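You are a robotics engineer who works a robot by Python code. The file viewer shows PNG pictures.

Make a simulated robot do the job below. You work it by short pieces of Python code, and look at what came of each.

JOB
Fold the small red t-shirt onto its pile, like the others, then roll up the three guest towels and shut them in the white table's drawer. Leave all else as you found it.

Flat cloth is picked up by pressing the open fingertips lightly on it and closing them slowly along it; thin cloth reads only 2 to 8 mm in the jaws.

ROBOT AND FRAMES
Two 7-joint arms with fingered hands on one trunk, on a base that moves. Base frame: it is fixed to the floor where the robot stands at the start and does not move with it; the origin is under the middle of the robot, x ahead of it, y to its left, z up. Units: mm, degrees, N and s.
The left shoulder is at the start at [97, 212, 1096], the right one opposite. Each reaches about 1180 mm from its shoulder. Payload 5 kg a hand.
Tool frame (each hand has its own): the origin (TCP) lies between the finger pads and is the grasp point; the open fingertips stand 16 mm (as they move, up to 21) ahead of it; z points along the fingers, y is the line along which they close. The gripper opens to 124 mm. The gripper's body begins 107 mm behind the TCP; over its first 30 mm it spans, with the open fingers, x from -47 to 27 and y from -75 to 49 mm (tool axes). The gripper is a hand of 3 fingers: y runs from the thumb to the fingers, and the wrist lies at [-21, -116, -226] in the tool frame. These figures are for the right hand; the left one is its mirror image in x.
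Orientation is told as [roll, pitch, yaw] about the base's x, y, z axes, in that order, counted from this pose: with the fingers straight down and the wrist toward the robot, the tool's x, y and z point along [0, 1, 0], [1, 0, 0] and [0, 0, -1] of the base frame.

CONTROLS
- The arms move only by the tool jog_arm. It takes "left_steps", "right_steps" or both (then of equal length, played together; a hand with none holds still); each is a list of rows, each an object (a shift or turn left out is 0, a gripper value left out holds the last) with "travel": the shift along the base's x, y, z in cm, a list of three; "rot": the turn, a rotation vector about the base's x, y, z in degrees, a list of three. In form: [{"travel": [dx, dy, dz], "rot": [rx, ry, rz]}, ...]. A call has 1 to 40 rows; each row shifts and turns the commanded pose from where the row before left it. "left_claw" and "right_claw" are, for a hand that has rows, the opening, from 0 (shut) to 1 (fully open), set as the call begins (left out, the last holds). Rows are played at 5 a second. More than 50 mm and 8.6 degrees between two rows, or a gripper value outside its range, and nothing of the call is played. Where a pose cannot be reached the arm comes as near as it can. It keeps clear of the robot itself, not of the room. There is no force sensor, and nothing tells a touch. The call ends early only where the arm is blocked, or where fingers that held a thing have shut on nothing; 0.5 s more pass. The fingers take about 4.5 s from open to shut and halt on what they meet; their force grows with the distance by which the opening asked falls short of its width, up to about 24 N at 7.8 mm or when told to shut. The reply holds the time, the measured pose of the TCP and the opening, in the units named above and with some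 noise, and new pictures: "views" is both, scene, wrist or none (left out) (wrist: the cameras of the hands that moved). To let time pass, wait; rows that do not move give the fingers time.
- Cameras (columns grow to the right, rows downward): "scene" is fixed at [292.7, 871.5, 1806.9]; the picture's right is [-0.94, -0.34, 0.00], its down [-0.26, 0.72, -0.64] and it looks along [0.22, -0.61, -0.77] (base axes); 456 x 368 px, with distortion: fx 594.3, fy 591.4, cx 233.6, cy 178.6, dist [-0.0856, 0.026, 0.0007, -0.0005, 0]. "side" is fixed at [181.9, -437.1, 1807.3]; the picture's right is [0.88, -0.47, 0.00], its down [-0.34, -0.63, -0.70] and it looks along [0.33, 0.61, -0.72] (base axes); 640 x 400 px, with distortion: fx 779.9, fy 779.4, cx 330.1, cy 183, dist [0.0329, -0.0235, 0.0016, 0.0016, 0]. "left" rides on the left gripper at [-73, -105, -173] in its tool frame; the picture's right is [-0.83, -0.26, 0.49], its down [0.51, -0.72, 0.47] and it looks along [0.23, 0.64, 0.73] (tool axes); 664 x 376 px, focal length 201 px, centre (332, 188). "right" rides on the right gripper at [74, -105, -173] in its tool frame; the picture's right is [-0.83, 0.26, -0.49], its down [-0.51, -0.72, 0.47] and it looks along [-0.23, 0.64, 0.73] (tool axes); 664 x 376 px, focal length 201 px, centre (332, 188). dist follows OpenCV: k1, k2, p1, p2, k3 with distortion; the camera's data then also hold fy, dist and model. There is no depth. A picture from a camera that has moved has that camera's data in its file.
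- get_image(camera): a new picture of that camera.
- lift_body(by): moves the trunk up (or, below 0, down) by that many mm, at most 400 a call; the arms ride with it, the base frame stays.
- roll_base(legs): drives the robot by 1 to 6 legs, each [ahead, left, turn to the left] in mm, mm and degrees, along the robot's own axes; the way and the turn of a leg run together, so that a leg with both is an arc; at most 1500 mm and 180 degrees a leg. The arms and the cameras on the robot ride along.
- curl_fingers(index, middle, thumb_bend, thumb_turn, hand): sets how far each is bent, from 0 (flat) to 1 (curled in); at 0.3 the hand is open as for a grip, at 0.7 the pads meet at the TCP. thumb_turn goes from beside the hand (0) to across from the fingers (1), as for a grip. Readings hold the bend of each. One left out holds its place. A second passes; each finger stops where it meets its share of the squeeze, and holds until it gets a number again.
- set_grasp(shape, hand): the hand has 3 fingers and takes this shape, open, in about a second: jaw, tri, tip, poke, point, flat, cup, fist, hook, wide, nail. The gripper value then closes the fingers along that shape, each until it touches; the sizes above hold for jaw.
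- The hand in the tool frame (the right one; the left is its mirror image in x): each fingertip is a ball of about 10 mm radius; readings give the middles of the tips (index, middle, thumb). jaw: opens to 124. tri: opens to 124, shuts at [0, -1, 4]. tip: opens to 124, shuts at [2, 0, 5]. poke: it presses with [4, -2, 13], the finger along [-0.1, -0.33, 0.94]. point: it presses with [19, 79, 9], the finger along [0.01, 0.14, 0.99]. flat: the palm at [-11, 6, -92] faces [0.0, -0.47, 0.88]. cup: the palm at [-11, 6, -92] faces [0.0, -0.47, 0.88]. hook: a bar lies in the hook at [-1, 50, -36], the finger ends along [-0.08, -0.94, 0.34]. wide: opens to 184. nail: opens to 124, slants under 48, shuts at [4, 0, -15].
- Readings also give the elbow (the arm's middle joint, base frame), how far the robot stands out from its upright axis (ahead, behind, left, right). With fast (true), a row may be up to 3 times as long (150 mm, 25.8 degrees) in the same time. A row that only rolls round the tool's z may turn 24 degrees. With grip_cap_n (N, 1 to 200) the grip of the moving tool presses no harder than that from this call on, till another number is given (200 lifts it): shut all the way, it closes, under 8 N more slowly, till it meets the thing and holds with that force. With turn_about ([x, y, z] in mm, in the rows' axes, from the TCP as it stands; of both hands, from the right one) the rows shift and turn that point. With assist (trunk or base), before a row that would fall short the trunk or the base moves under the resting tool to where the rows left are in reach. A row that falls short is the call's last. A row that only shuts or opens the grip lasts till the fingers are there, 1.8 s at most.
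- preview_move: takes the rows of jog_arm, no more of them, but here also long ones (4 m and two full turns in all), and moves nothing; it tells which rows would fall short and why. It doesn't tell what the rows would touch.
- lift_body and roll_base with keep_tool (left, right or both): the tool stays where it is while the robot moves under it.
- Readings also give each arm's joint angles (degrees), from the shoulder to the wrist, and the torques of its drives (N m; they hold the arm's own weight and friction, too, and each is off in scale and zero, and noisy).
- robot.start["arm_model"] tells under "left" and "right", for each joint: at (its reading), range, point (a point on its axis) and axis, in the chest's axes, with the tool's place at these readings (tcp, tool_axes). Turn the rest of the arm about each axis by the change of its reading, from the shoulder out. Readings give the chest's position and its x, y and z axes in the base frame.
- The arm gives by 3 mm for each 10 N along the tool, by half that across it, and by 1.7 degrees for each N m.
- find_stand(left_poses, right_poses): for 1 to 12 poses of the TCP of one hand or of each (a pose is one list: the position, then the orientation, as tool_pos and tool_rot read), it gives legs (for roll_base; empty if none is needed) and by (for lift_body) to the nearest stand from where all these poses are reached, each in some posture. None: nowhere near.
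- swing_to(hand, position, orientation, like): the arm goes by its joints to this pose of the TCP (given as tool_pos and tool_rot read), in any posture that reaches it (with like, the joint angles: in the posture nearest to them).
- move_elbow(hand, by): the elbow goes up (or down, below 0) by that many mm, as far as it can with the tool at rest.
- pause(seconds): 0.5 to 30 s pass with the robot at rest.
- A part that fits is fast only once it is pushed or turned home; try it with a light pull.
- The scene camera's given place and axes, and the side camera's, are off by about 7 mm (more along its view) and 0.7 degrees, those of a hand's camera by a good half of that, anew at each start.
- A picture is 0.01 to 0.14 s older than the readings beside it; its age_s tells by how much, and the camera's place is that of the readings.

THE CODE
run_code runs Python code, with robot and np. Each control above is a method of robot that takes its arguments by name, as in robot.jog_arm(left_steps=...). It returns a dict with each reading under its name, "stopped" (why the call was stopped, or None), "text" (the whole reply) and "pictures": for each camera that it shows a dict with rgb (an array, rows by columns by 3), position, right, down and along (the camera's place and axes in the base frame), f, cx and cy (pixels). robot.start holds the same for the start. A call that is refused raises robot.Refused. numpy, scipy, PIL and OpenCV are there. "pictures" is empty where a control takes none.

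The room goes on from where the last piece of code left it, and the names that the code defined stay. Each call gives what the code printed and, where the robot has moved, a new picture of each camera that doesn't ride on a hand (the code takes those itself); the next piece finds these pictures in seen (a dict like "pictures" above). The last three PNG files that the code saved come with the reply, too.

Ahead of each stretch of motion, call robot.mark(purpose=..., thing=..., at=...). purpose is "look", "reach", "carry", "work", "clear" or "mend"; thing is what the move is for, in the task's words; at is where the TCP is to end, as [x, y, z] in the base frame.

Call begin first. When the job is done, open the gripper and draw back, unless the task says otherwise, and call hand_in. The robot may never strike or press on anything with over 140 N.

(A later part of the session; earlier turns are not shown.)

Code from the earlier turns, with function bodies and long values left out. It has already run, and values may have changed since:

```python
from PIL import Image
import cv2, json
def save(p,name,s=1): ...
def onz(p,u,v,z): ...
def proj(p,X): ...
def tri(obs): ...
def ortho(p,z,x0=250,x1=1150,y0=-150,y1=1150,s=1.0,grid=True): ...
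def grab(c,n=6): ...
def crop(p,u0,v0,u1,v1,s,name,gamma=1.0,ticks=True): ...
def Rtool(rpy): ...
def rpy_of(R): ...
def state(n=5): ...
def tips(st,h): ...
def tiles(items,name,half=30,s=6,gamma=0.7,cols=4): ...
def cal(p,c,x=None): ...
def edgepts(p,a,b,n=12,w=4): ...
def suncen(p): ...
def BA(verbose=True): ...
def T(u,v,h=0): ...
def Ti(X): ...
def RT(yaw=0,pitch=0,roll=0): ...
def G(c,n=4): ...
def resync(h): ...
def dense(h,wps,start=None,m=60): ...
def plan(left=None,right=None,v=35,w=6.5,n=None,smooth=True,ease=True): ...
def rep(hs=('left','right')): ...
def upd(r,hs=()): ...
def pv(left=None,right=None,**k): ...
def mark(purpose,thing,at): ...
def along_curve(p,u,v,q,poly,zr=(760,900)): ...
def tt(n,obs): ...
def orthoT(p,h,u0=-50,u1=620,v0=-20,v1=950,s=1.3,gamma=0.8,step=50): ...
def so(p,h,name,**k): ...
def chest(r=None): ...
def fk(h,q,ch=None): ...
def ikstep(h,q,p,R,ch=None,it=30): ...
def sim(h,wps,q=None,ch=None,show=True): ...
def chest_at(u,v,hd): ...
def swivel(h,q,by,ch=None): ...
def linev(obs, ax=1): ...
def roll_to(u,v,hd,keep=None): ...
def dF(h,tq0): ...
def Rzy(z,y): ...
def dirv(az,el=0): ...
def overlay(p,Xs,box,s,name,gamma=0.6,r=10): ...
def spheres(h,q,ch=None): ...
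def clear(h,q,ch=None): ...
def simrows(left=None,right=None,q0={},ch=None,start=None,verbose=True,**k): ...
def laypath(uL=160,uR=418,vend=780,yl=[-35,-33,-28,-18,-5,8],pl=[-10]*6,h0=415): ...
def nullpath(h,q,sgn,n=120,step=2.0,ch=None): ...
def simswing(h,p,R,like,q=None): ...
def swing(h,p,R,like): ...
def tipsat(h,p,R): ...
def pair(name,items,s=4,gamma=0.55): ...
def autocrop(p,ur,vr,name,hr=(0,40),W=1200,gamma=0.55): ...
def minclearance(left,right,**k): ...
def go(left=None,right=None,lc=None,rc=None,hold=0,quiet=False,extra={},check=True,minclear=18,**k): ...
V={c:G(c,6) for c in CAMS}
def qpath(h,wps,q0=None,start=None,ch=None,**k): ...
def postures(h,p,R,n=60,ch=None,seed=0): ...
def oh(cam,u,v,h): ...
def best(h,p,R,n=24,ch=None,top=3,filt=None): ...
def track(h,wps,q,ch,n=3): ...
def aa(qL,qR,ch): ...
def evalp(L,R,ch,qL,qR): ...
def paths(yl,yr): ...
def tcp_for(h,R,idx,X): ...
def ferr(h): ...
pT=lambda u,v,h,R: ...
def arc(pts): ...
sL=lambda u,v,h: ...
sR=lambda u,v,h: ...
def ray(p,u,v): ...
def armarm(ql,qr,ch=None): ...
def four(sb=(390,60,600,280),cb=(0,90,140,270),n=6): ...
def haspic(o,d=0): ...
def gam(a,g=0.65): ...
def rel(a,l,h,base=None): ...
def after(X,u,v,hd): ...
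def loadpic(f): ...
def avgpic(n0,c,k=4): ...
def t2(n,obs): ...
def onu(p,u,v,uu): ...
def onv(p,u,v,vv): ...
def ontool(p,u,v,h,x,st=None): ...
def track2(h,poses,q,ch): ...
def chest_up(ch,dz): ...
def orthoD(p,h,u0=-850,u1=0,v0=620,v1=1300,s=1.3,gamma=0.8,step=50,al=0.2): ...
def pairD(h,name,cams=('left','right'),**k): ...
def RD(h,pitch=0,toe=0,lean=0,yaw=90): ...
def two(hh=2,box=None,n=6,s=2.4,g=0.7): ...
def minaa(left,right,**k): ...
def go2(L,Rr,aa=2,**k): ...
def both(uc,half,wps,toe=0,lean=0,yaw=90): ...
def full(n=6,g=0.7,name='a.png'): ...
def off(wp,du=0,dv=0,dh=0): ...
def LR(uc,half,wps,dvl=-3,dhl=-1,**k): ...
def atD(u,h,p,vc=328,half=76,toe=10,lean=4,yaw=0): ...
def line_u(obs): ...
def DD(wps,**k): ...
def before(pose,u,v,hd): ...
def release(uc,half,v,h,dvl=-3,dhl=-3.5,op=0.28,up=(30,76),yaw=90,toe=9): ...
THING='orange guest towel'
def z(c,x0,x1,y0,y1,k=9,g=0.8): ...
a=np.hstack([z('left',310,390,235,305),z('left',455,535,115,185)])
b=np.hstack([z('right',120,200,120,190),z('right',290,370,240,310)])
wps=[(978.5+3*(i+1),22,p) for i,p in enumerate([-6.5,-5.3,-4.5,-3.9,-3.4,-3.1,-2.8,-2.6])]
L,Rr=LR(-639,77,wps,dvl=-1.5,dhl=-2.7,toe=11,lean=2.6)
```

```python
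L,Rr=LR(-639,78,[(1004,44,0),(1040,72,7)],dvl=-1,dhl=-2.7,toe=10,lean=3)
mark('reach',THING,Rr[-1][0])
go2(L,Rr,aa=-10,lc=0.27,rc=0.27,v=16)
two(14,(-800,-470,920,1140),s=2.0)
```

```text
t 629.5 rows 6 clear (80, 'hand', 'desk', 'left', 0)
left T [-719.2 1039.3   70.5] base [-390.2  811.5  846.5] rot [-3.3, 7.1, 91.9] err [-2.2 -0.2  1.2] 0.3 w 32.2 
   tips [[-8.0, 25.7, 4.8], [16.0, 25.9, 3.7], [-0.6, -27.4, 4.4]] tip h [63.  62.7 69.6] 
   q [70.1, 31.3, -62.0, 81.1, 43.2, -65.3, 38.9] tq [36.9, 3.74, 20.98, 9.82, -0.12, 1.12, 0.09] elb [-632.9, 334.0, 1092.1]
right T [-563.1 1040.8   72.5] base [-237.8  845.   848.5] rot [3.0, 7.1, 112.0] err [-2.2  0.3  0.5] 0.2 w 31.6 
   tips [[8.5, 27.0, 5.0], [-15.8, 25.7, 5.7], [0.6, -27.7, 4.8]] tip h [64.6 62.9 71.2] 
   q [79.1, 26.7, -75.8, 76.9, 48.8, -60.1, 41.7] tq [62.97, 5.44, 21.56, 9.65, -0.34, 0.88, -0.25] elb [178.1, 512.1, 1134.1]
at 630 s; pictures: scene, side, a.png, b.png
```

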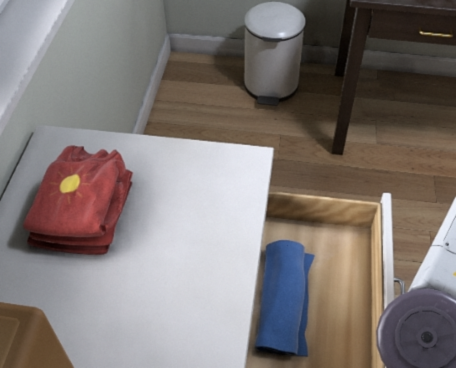

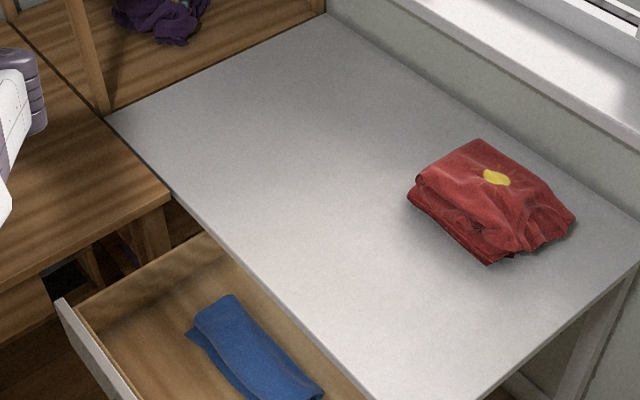

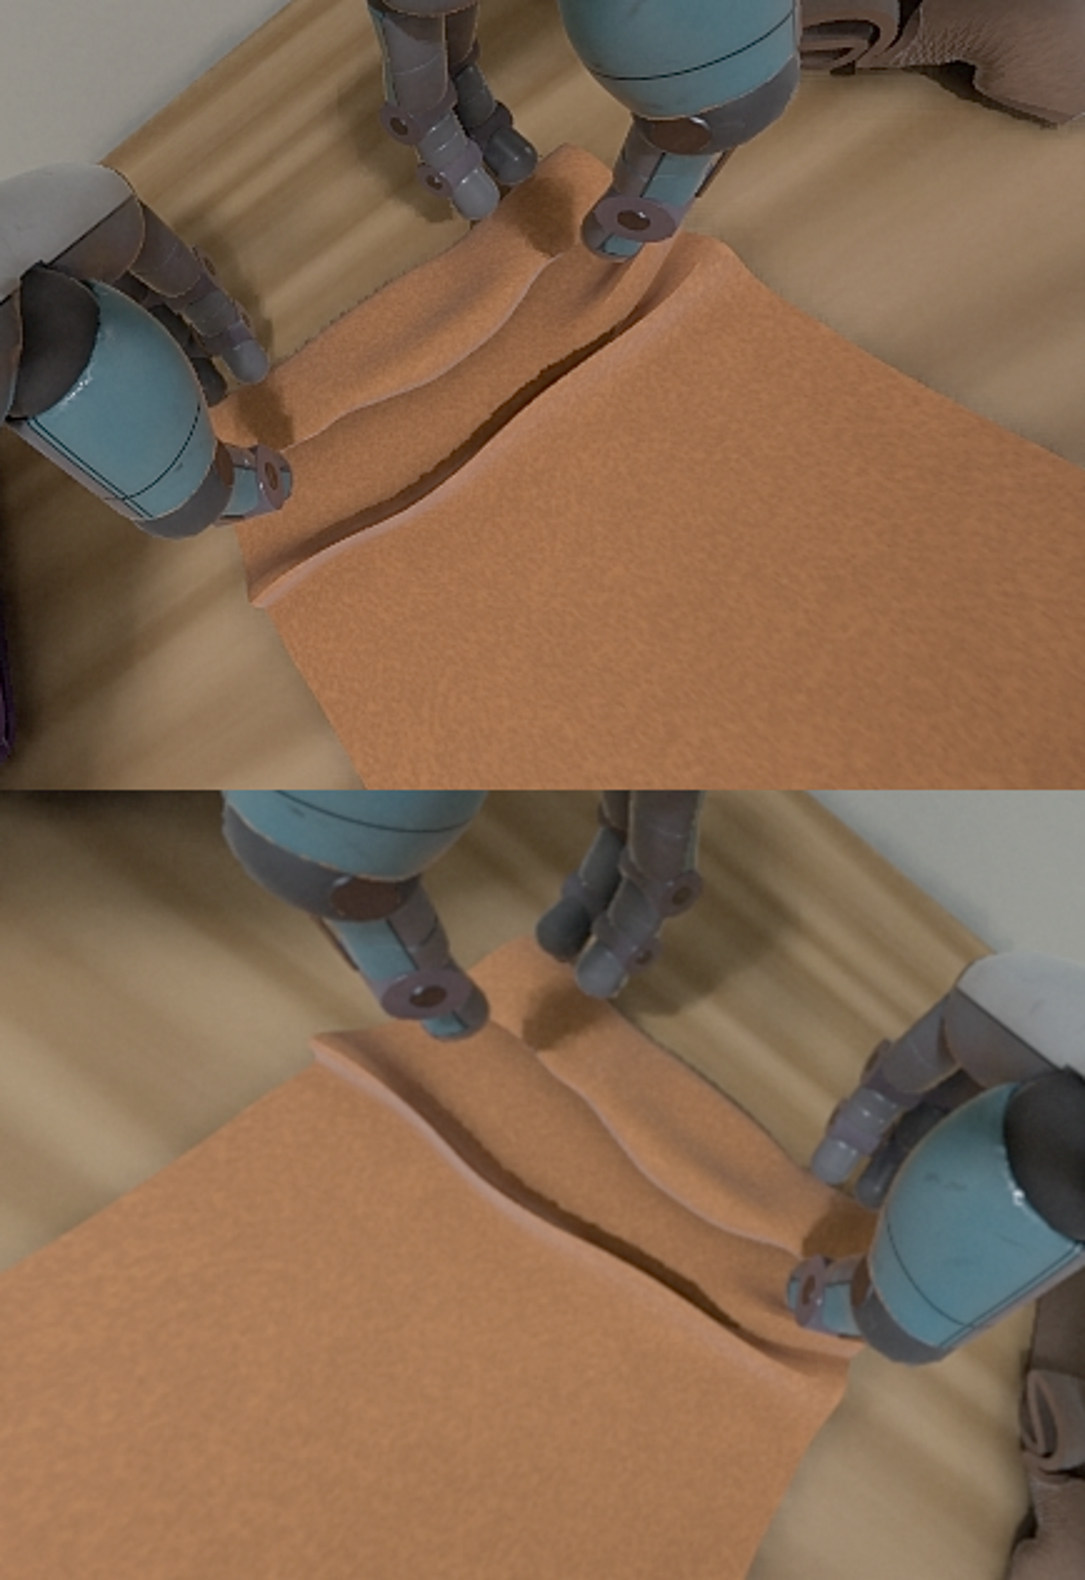

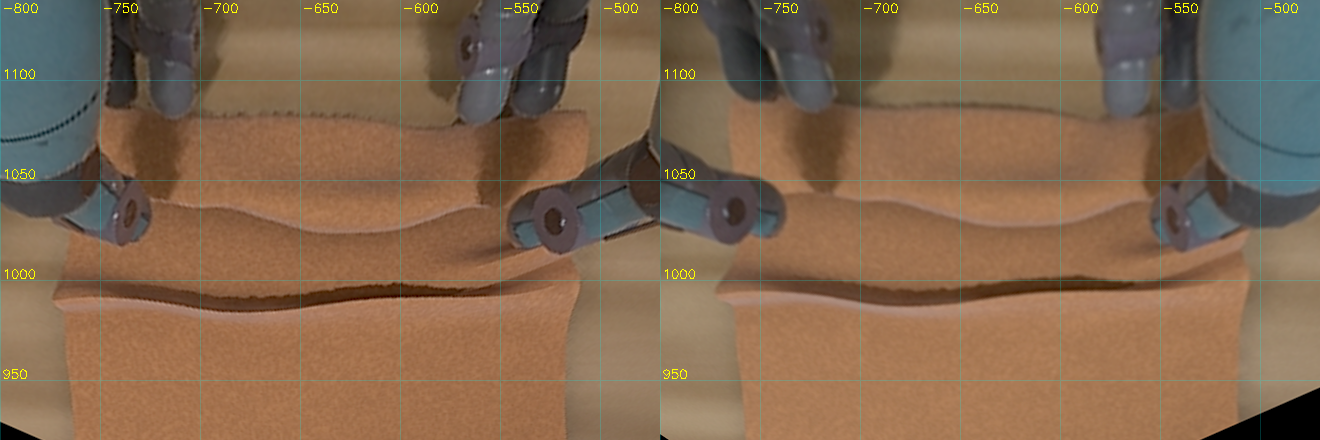

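```python
L,Rr=LR(-639,78,[(1069,62,6),(1074,42,4.5),(1074,21.3,3.5)],dvl=-1,dhl=-3,toe=10,lean=3)
mark('reach',THING,Rr[-1][0])
go2(L,Rr,aa=-10,v=17)
two(14,(-800,-470,940,1140),s=2.0)
```

```text
t 631.2 rows 6 clear (69, 'hand', 'desk', 'left', 5)
left T [-719.  1072.8   20.2] base [-396.9  844.4  796.2] rot [-3.0, 3.8, 91.8] err [-1.9 -0.6  1.9] 0.3 w 32.5 
   tips [[-8.0, 25.7, 4.8], [16.0, 25.9, 3.7], [-0.4, -26.6, 3.3]] tip h [14.1 14.  18.7] 
   q [68.3, 27.6, -62.1, 72.2, 39.7, -56.9, 36.1] tq [35.49, 2.37, 17.74, 9.41, 0.06, 0.74, 0.13] elb [-606.0, 341.2, 1073.9]
right T [-562.6 1073.8   24.5] base [-244.   877.4  800.5] rot [3.0, 3.6, 112.1] err [-1.5 -0.5  3.2] 0.3 w 32.2 
   tips [[8.5, 27.0, 5.0], [-15.8, 25.7, 5.7], [0.2, -27.5, 3.5]] tip h [18.3 16.4 22.7] 
   q [76.9, 23.2, -76.3, 68.0, 46.2, -51.7, 39.3] tq [55.82, 4.33, 15.41, 8.31, -0.16, 0.3, -0.3] elb [149.9, 508.9, 1115.1]
at 631 s; pictures: scene, side, a.png, b.png
```

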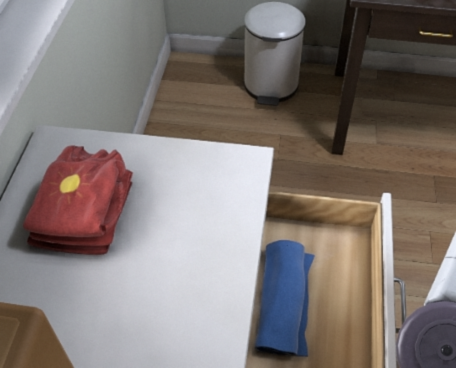

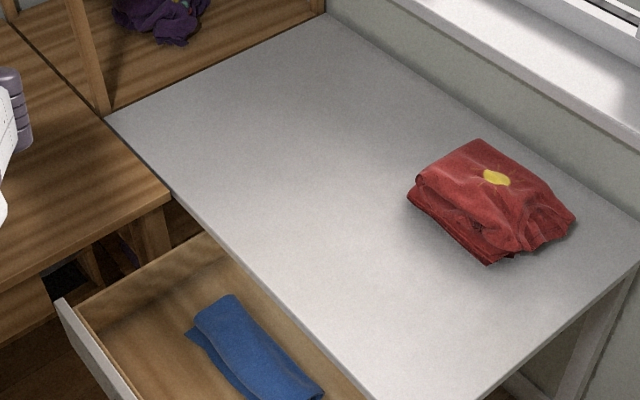

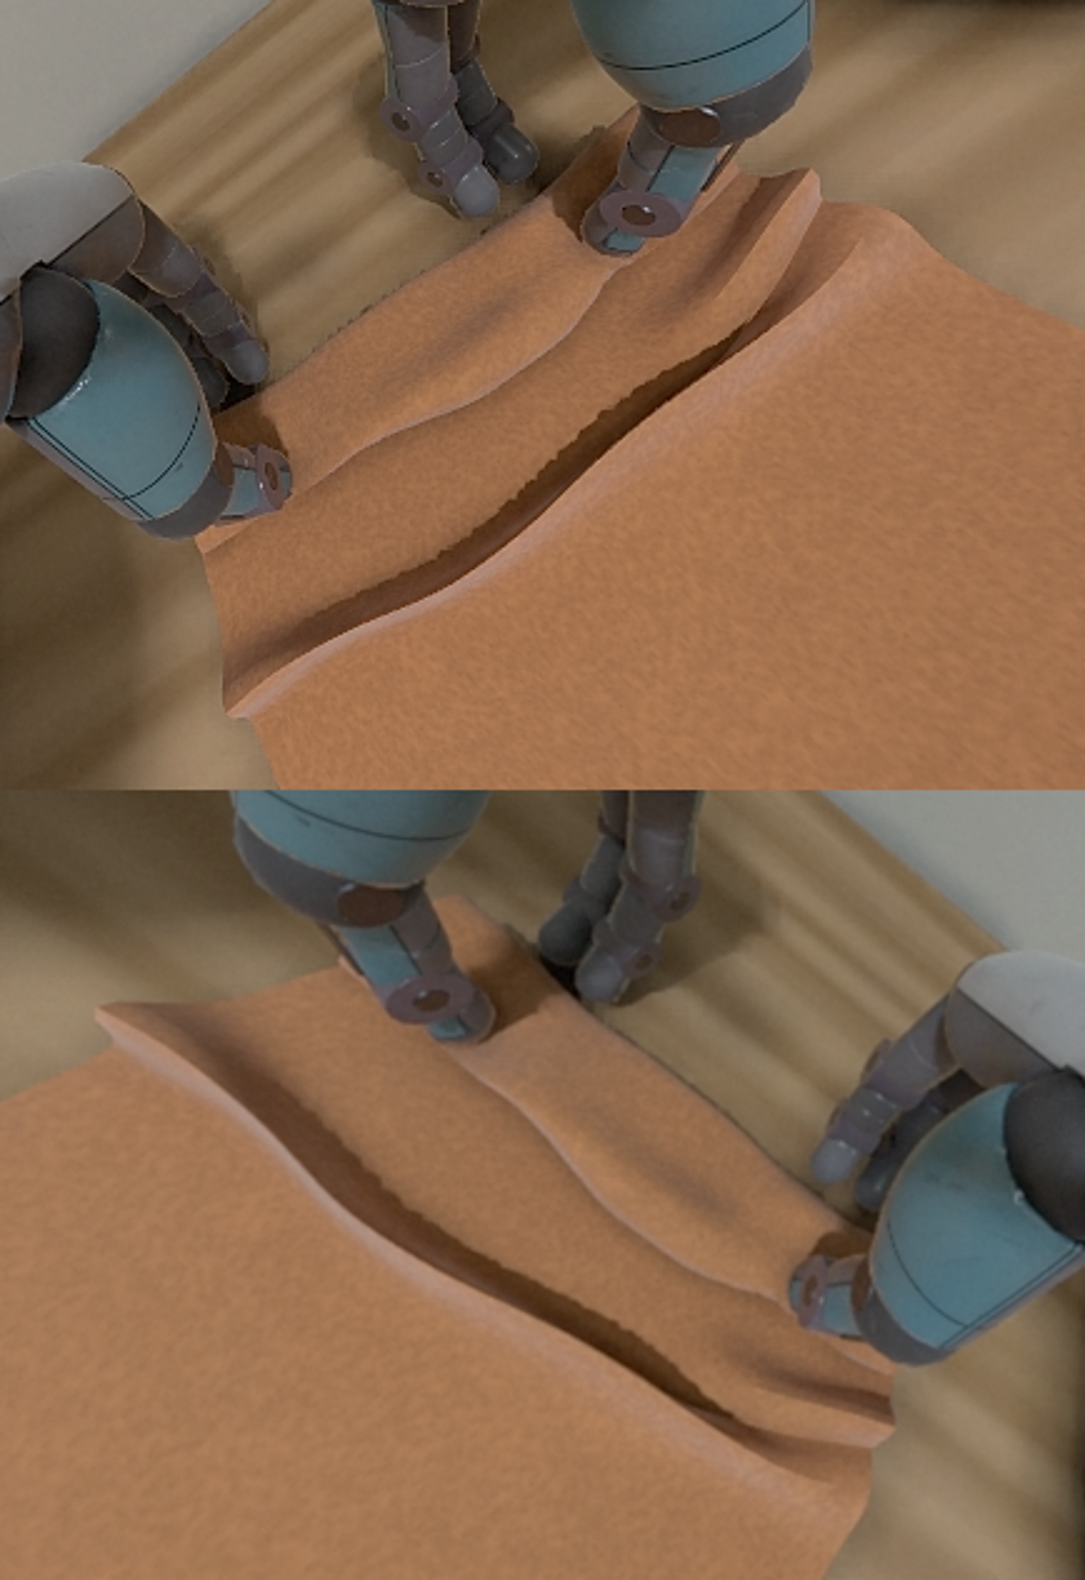

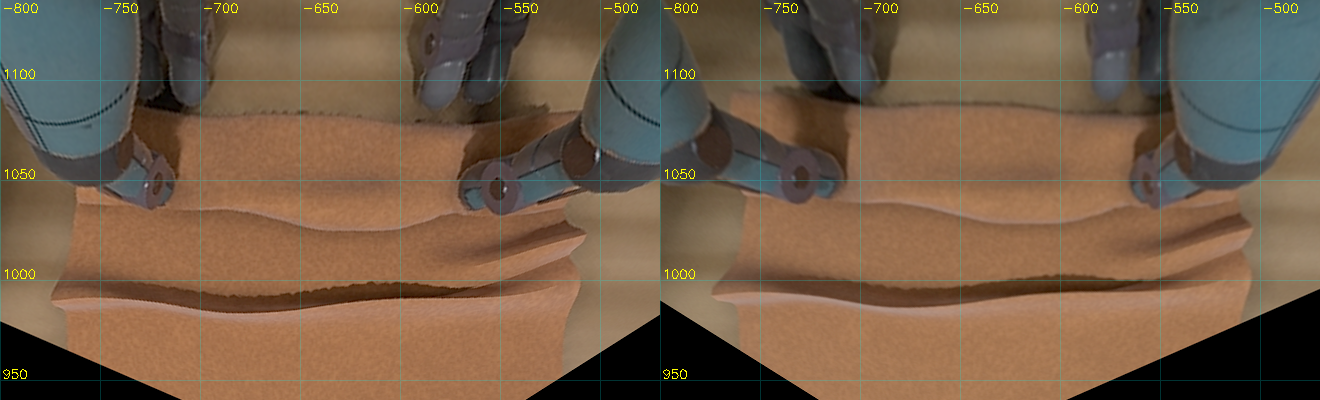

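```python
L,Rr=LR(-639,78,[(1074,20.7,2.5),(1072,20.7,3),(1070,20.8,3.2),(1068.5,21,3.2),(1067,21.3,3.2),(1066,21.5,3)],dvl=-1,dhl=-3.3,toe=10,lean=3)
mark('reach',THING,Rr[-1][0])
go2(L,Rr,aa=-10,lc=0,rc=0,n=6,ease=False,hold=2)
L,Rr=LR(-639,78.5,[(1068,42,-2)],dvl=-2,dhl=-3,toe=9.5,lean=3)
mark('work',THING,T(-560,1108,62))
go2(L,Rr,aa=-10,n=3)
two(14,(-800,-470,940,1140),s=2.0)
```

```text
t 633.4 rows 8 clear (69, 'hand', 'desk', 'left', 0)
left T [-718.  1064.3   21.1] base [-394.2  836.2  797.1] rot [-3.3, 2.9, 91.8] err [-0.8 -0.9  2.9] 0.3 w 2.5 
   tips [[-5.9, 0.7, 3.6], [14.2, 3.8, 4.8], [-0.3, -20.4, 2.6]] tip h [17.8 15.3 19.6] 
   q [68.0, 28.9, -62.9, 74.7, 38.9, -56.4, 38.3] tq [34.48, 4.39, 17.9, 6.75, -0.46, 0.46, -0.02] elb [-615.0, 333.9, 1073.0]
right T [-564.3 1066.1   25.1] base [-244.1  869.5  801.1] rot [3.2, 2.7, 112.0] err [-3.2 -0.6  3.6] 0.4 w 1.2 
   tips [[4.9, 2.0, 4.7], [-16.6, 0.9, 2.7], [-1.8, -18.5, 1.8]] tip h [20.6 21.4 24.1] 
   q [76.3, 24.2, -76.1, 70.4, 44.4, -51.8, 41.2] tq [57.84, 6.98, 17.22, 5.88, -0.73, 0.38, -0.41] elb [159.0, 505.0, 1110.9]
t 634.8 rows 3 clear (76, 'hand', 'desk', 'left', 0)
left T [-719.8 1066.4   40.3] base [-396.4  837.9  816.3] rot [-3.0, -2.0, 92.4] err [-2.3 -0.1  1.3] 0.1 w 0.0 
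   tips [[-6.5, 1.7, 4.5], [15.6, 1.3, 4.2], [-0.4, -18.6, 4.3]] tip h [36.2 35.3 35.4] 
   q [66.7, 30.9, -61.9, 79.5, 33.7, -55.2, 42.2] tq [36.47, 5.23, 21.44, 9.66, -0.35, 0.69, -0.01] elb [-627.9, 321.1, 1071.0]
right T [-562.3 1068.6   42.3] base [-242.7  872.4  818.3] rot [3.0, -2.0, 111.5] err [-1.9  0.2  0.3] 0.2 w 0.0 
   tips [[6.7, 1.4, 5.2], [-15.4, -0.1, 4.5], [-1.1, -18.0, 2.8]] tip h [37.5 37.  38.8] 
   q [76.0, 26.6, -76.1, 75.2, 38.7, -50.3, 46.3] tq [62.87, 7.14, 21.1, 8.32, -0.61, 0.53, -0.3] elb [178.0, 500.9, 1113.0]
at 635 s; pictures: scene, side, a.png, b.png
```

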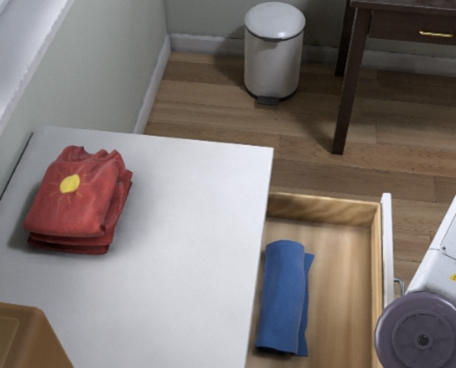

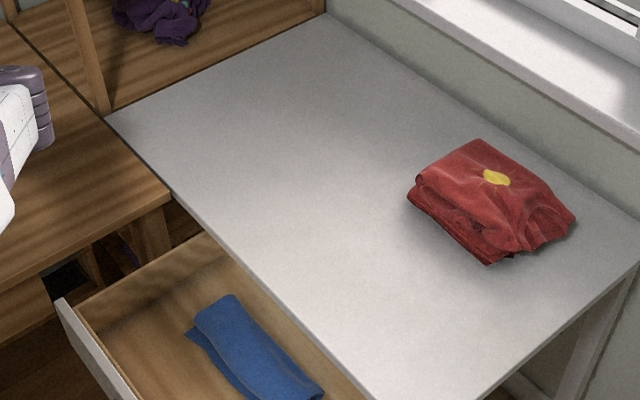

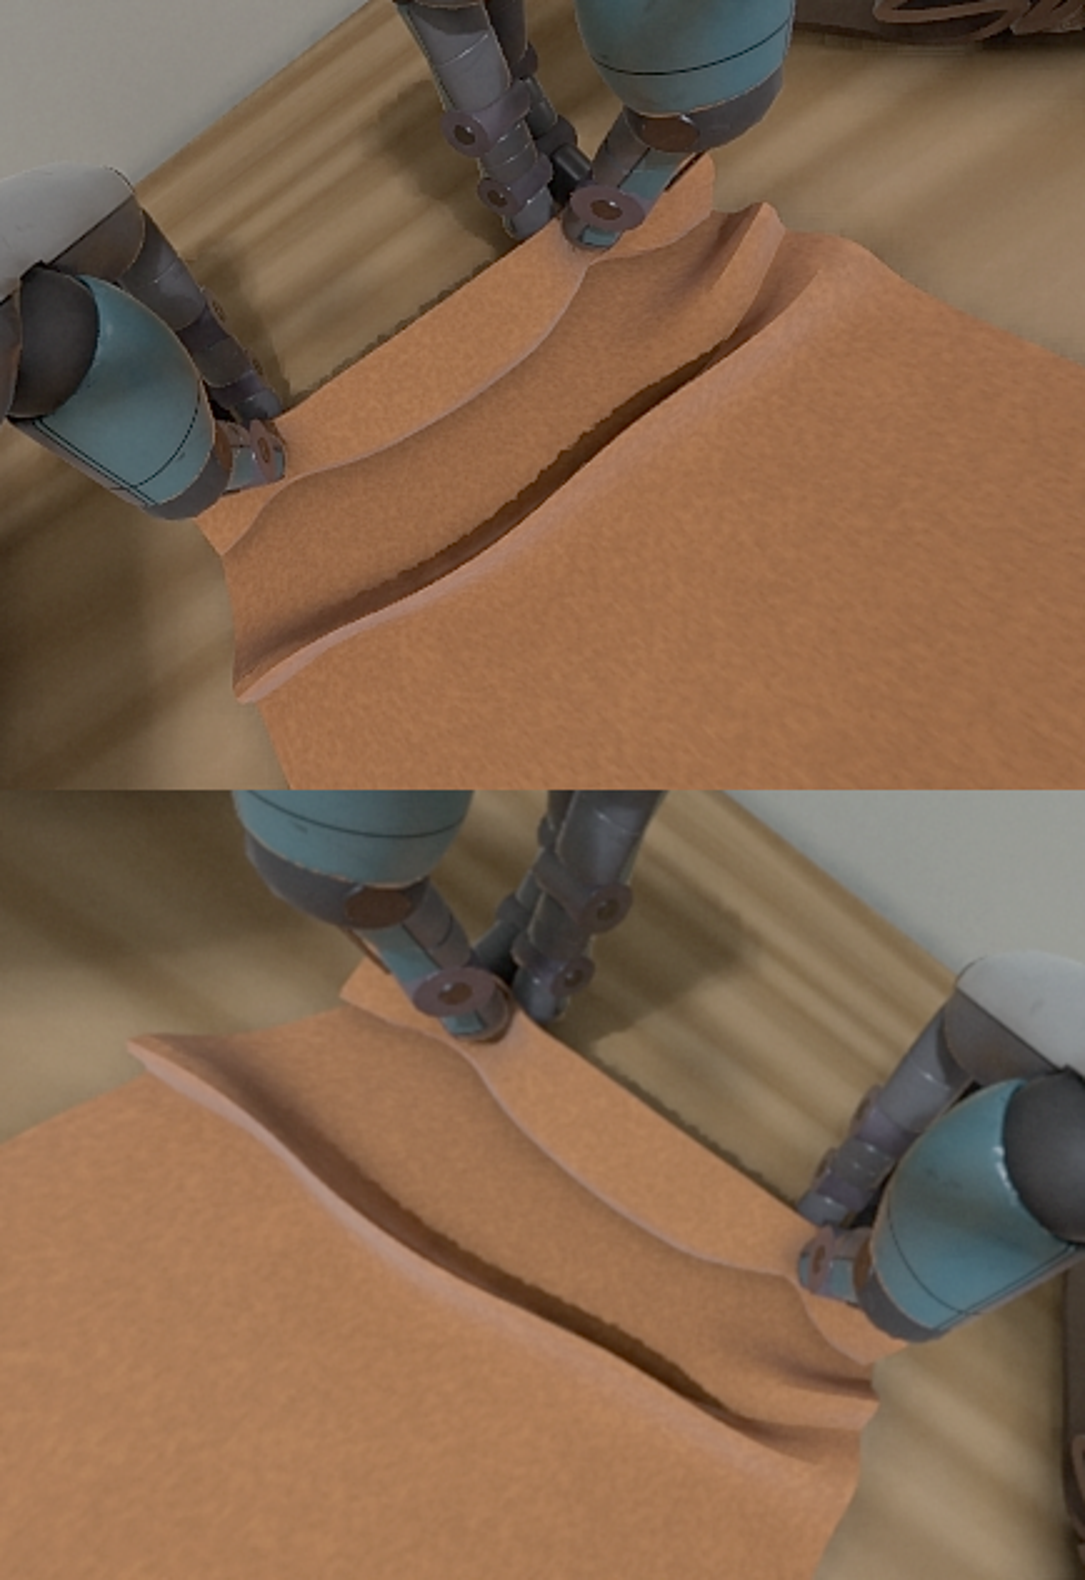

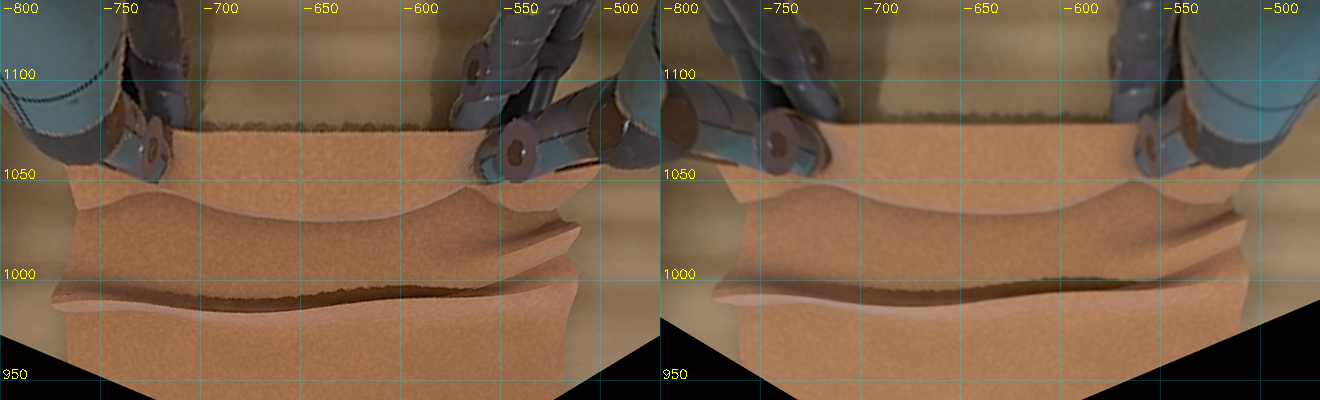

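```python
L,Rr=LR(-639,78.5,[(1104,64,-18)],dvl=-1,dhl=-2.5,toe=9,lean=3)
mark('work',THING,Rr[-1][0])
go2(L,Rr,aa=-10,n=5)
two(8,(-800,-470,940,1200),s=2.0)
```

```text
t 636.2 rows 5 clear (97, 'hand', 'desk', 'left', 0)
left T [-719.8 1103.5   63. ] base [-404.   874.2  839. ] rot [-3.2, -18.1, 92.9] err [-2.4 -0.   1.5] 0.2 w 0.0 
   tips [[-7.4, 2.0, 5.5], [15.6, 1.3, 4.2], [-0.4, -18.6, 4.3]] tip h [58.8 58.6 53.2] 
   q [62.6, 31.5, -58.9, 81.5, 16.2, -43.7, 51.2] tq [34.34, 4.12, 20.71, 11.3, -0.49, 1.16, 0.16] elb [-630.0, 300.1, 1050.1]
right T [-562.2 1104.    64.8] base [-249.9  907.1  840.8] rot [2.8, -18.0, 110.7] err [-1.7 -0.3  0.8] 0.3 w 0.0 
   tips [[7.6, 3.0, 4.8], [-15.7, 1.6, 5.3], [-1.8, -17.1, 3.0]] tip h [61.5 59.5 56.6] 
   q [71.0, 27.4, -71.5, 77.7, 17.6, -41.5, 57.1] tq [59.36, 6.46, 20.67, 10.44, -0.89, 0.96, -0.2] elb [188.8, 480.9, 1084.0]
at 636 s; pictures: scene, side, a.png, b.png
```

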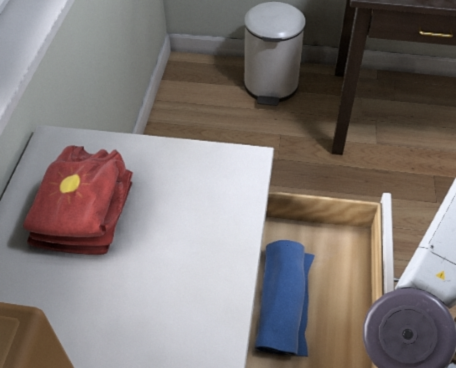

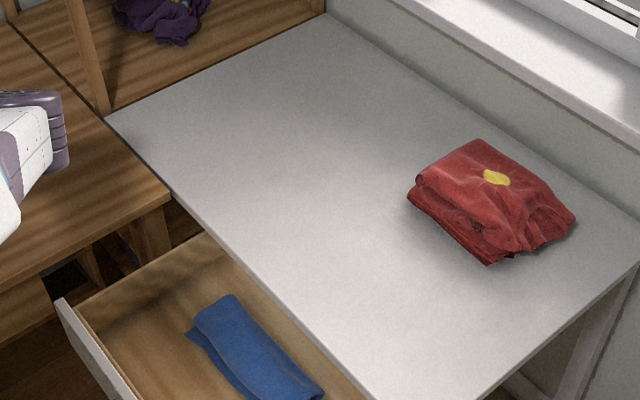

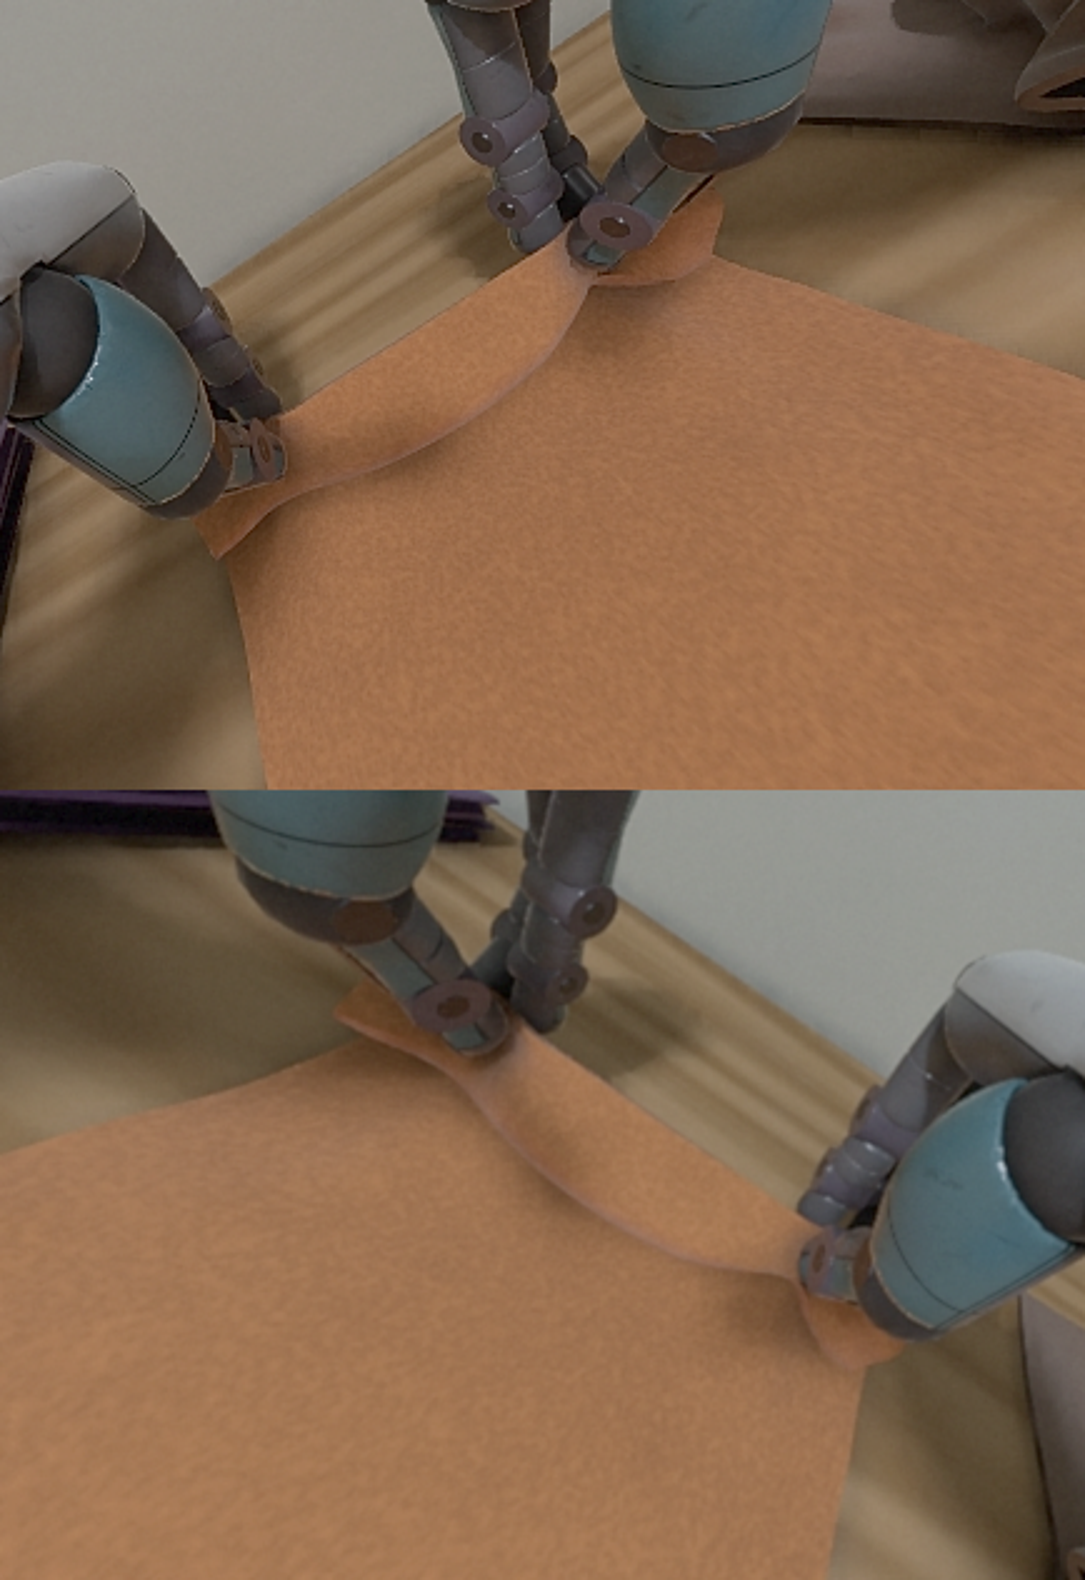

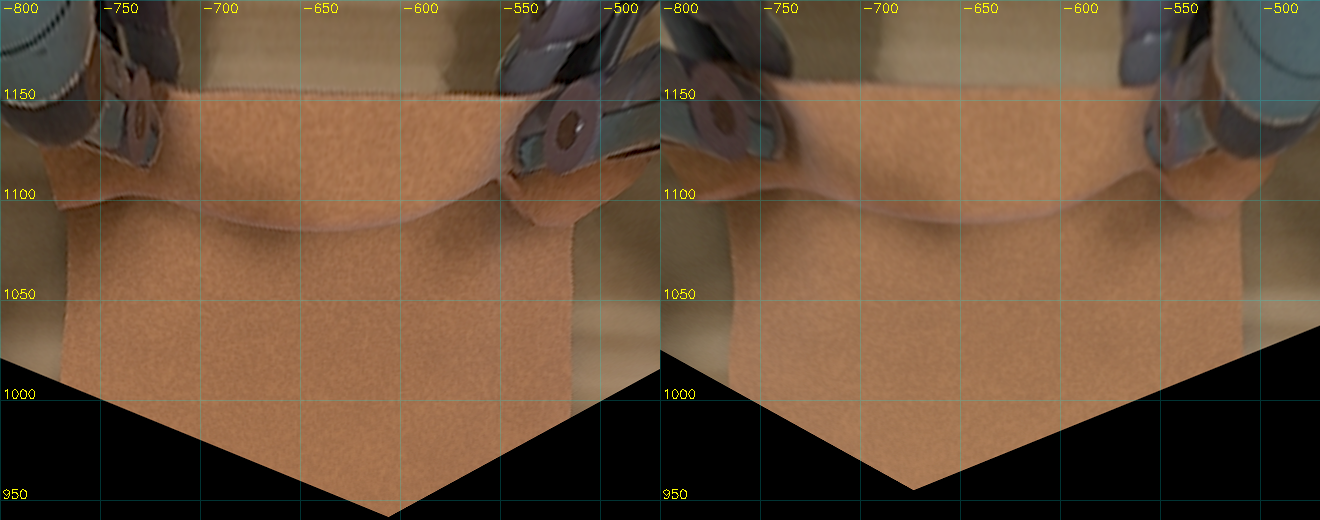

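```python
L,Rr=LR(-639,78.5,[(1075,66,-26),(1051,58,-30),(1037,46,-30),(1031,38,-30)],dvl=-1,dhl=-2.5,toe=9,lean=3)
mark('work',THING,Rr[-1][0])
go2(L,Rr,aa=-10,v=12)
two(8,(-800,-470,940,1160),s=2.0)
```

```text
t 638.5 rows 9 clear (70, 'fore', 'towels', 'right', 8)
left T [-719.6 1029.8   36.5] base [-388.7  802.1  812.5] rot [-3.4, -30.0, 93.0] err [-2.  -0.7  1. ] 0.3 w 0.0 
   tips [[-7.5, 3.1, 5.1], [15.4, 2.4, 4.3], [-0.1, -18.1, 4.6]] tip h [34.  33.2 23.5] 
   q [46.8, 33.8, -51.4, 93.1, -10.3, -39.0, 64.7] tq [27.84, 6.01, 18.74, 13.92, -0.67, 0.77, 0.15] elb [-633.9, 206.9, 985.8]
right T [-562.3 1030.9   38.3] base [-235.   835.5  814.3] rot [3.0, -29.9, 110.8] err [-1.8 -0.5  0.3] 0.1 w 0.0 
   tips [[7.6, 3.0, 4.8], [-15.7, 1.6, 5.3], [-1.8, -17.1, 3.0]] tip h [36.  33.8 27.1] 
   q [56.5, 31.8, -64.9, 89.9, -10.7, -39.2, 71.9] tq [47.75, 9.42, 19.21, 13.92, -0.68, 0.42, -0.22] elb [236.1, 405.9, 1015.9]
at 639 s; pictures: scene, side, a.png, b.png
```

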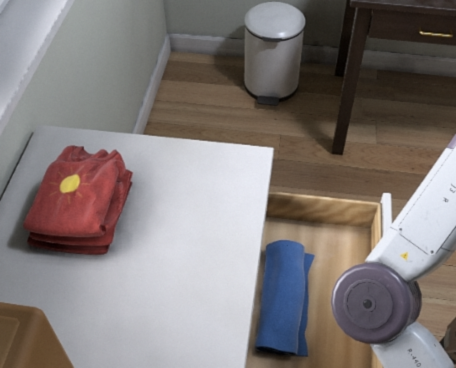

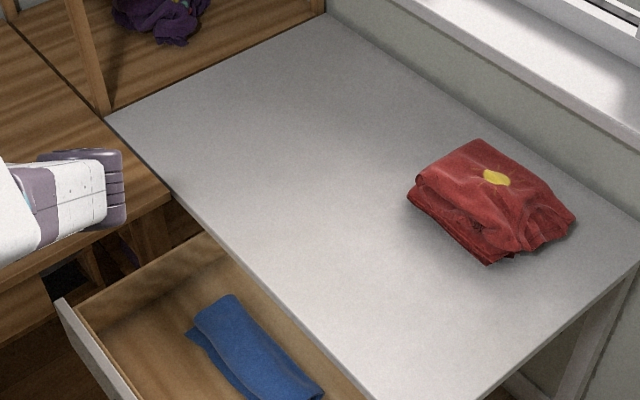

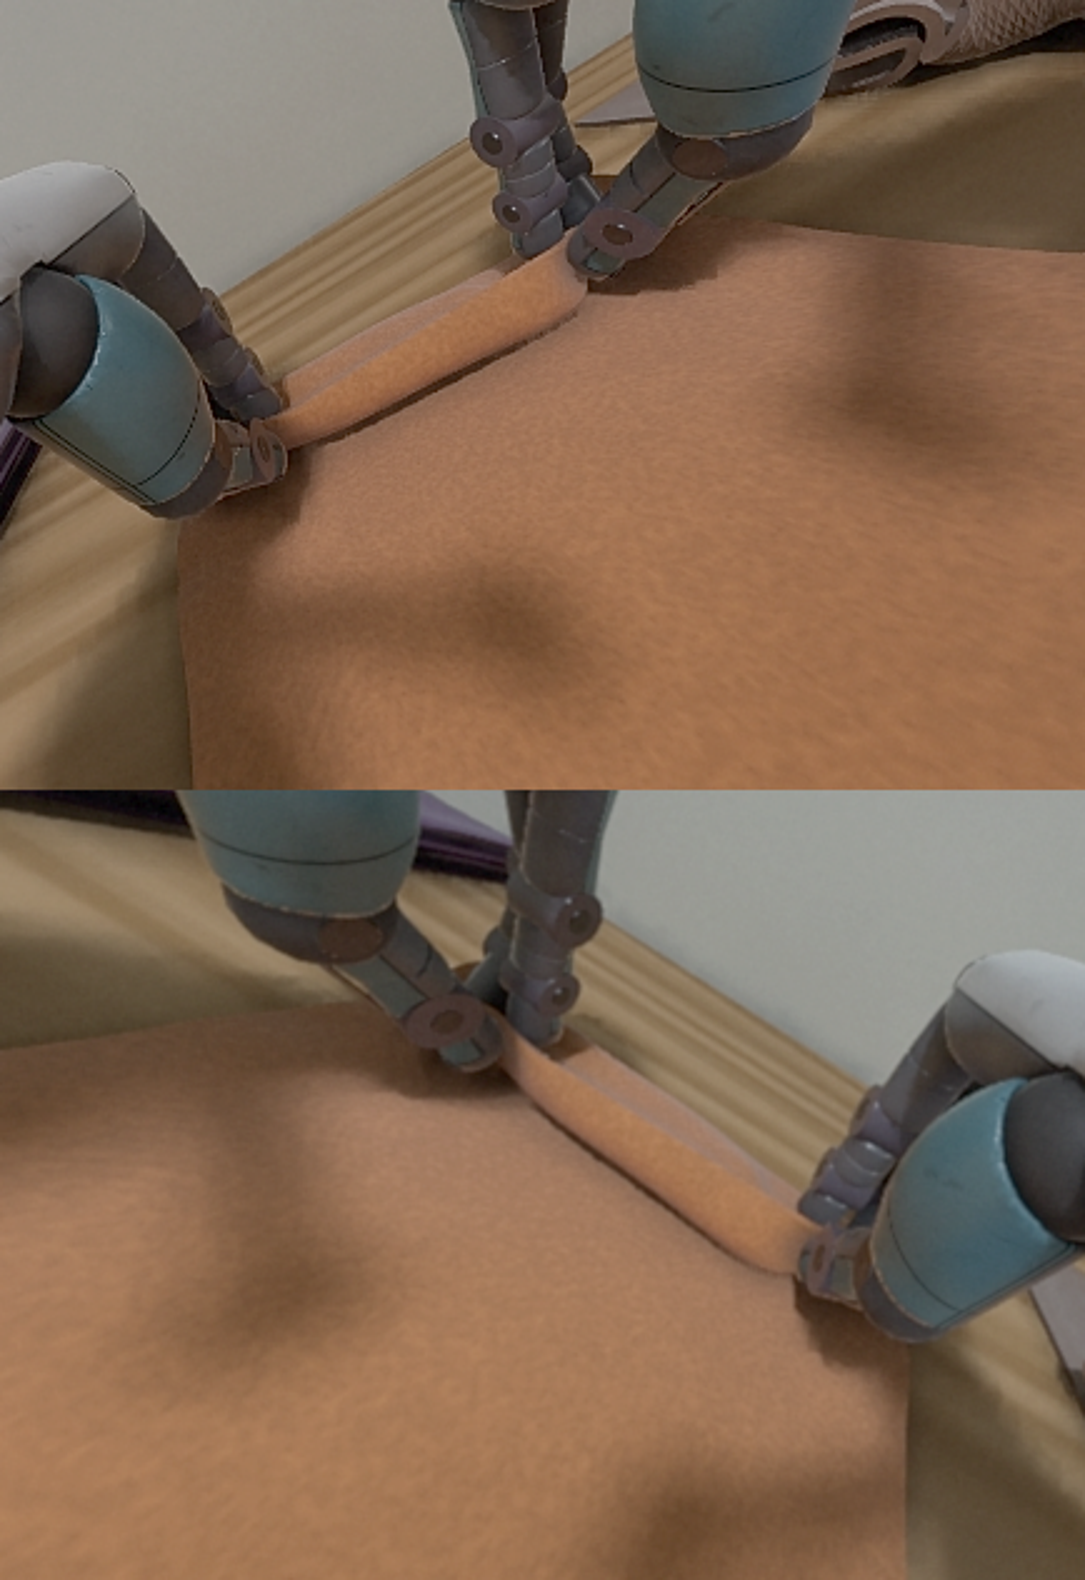

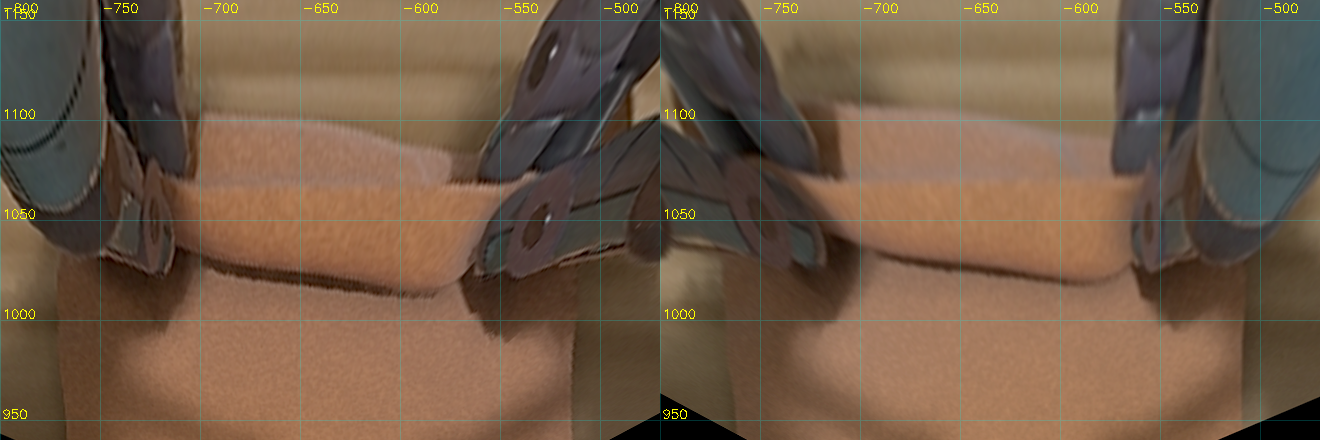

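```python
L,Rr=LR(-639,78.5,[(1050,62,-30),(1078,64,-30),(1078,52,-30)],dvl=-1,dhl=-2.5,toe=9,lean=3)
mark('mend',THING,Rr[-1][0])
go2(L,Rr,aa=-10,v=14)
two(8,(-800,-470,940,1160),s=2.0)
```

```text
t 640.4 rows 7 clear (76, 'fore', 'towels', 'right', 0)
left T [-719.8 1077.2   50.4] base [-398.6  848.5  826.4] rot [-3.4, -29.9, 93.1] err [-2.3 -0.3  0.9] 0.4 w 0.0 
   tips [[-7.5, 3.1, 5.1], [15.4, 2.4, 4.3], [-0.1, -18.1, 4.6]] tip h [47.9 47.1 37.4] 
   q [52.1, 32.1, -52.8, 86.9, -6.3, -36.9, 62.8] tq [30.62, 5.49, 18.28, 13.26, -0.44, 0.91, 0.1] elb [-627.0, 243.8, 1002.0]
right T [-561.9 1078.8   51.8] base [-244.4  882.5  827.8] rot [3.0, -29.8, 110.8] err [-1.5  0.5 -0.2] 0.2 w 0.0 
   tips [[7.6, 3.0, 4.8], [-15.7, 1.6, 5.3], [-1.8, -17.1, 3.0]] tip h [49.5 47.3 40.6] 
   q [60.9, 29.2, -65.5, 83.4, -6.6, -36.5, 69.7] tq [52.7, 8.25, 19.24, 13.26, -0.92, 0.56, -0.26] elb [211.9, 433.2, 1032.0]
at 641 s; pictures: scene, side, a.png, b.png
```

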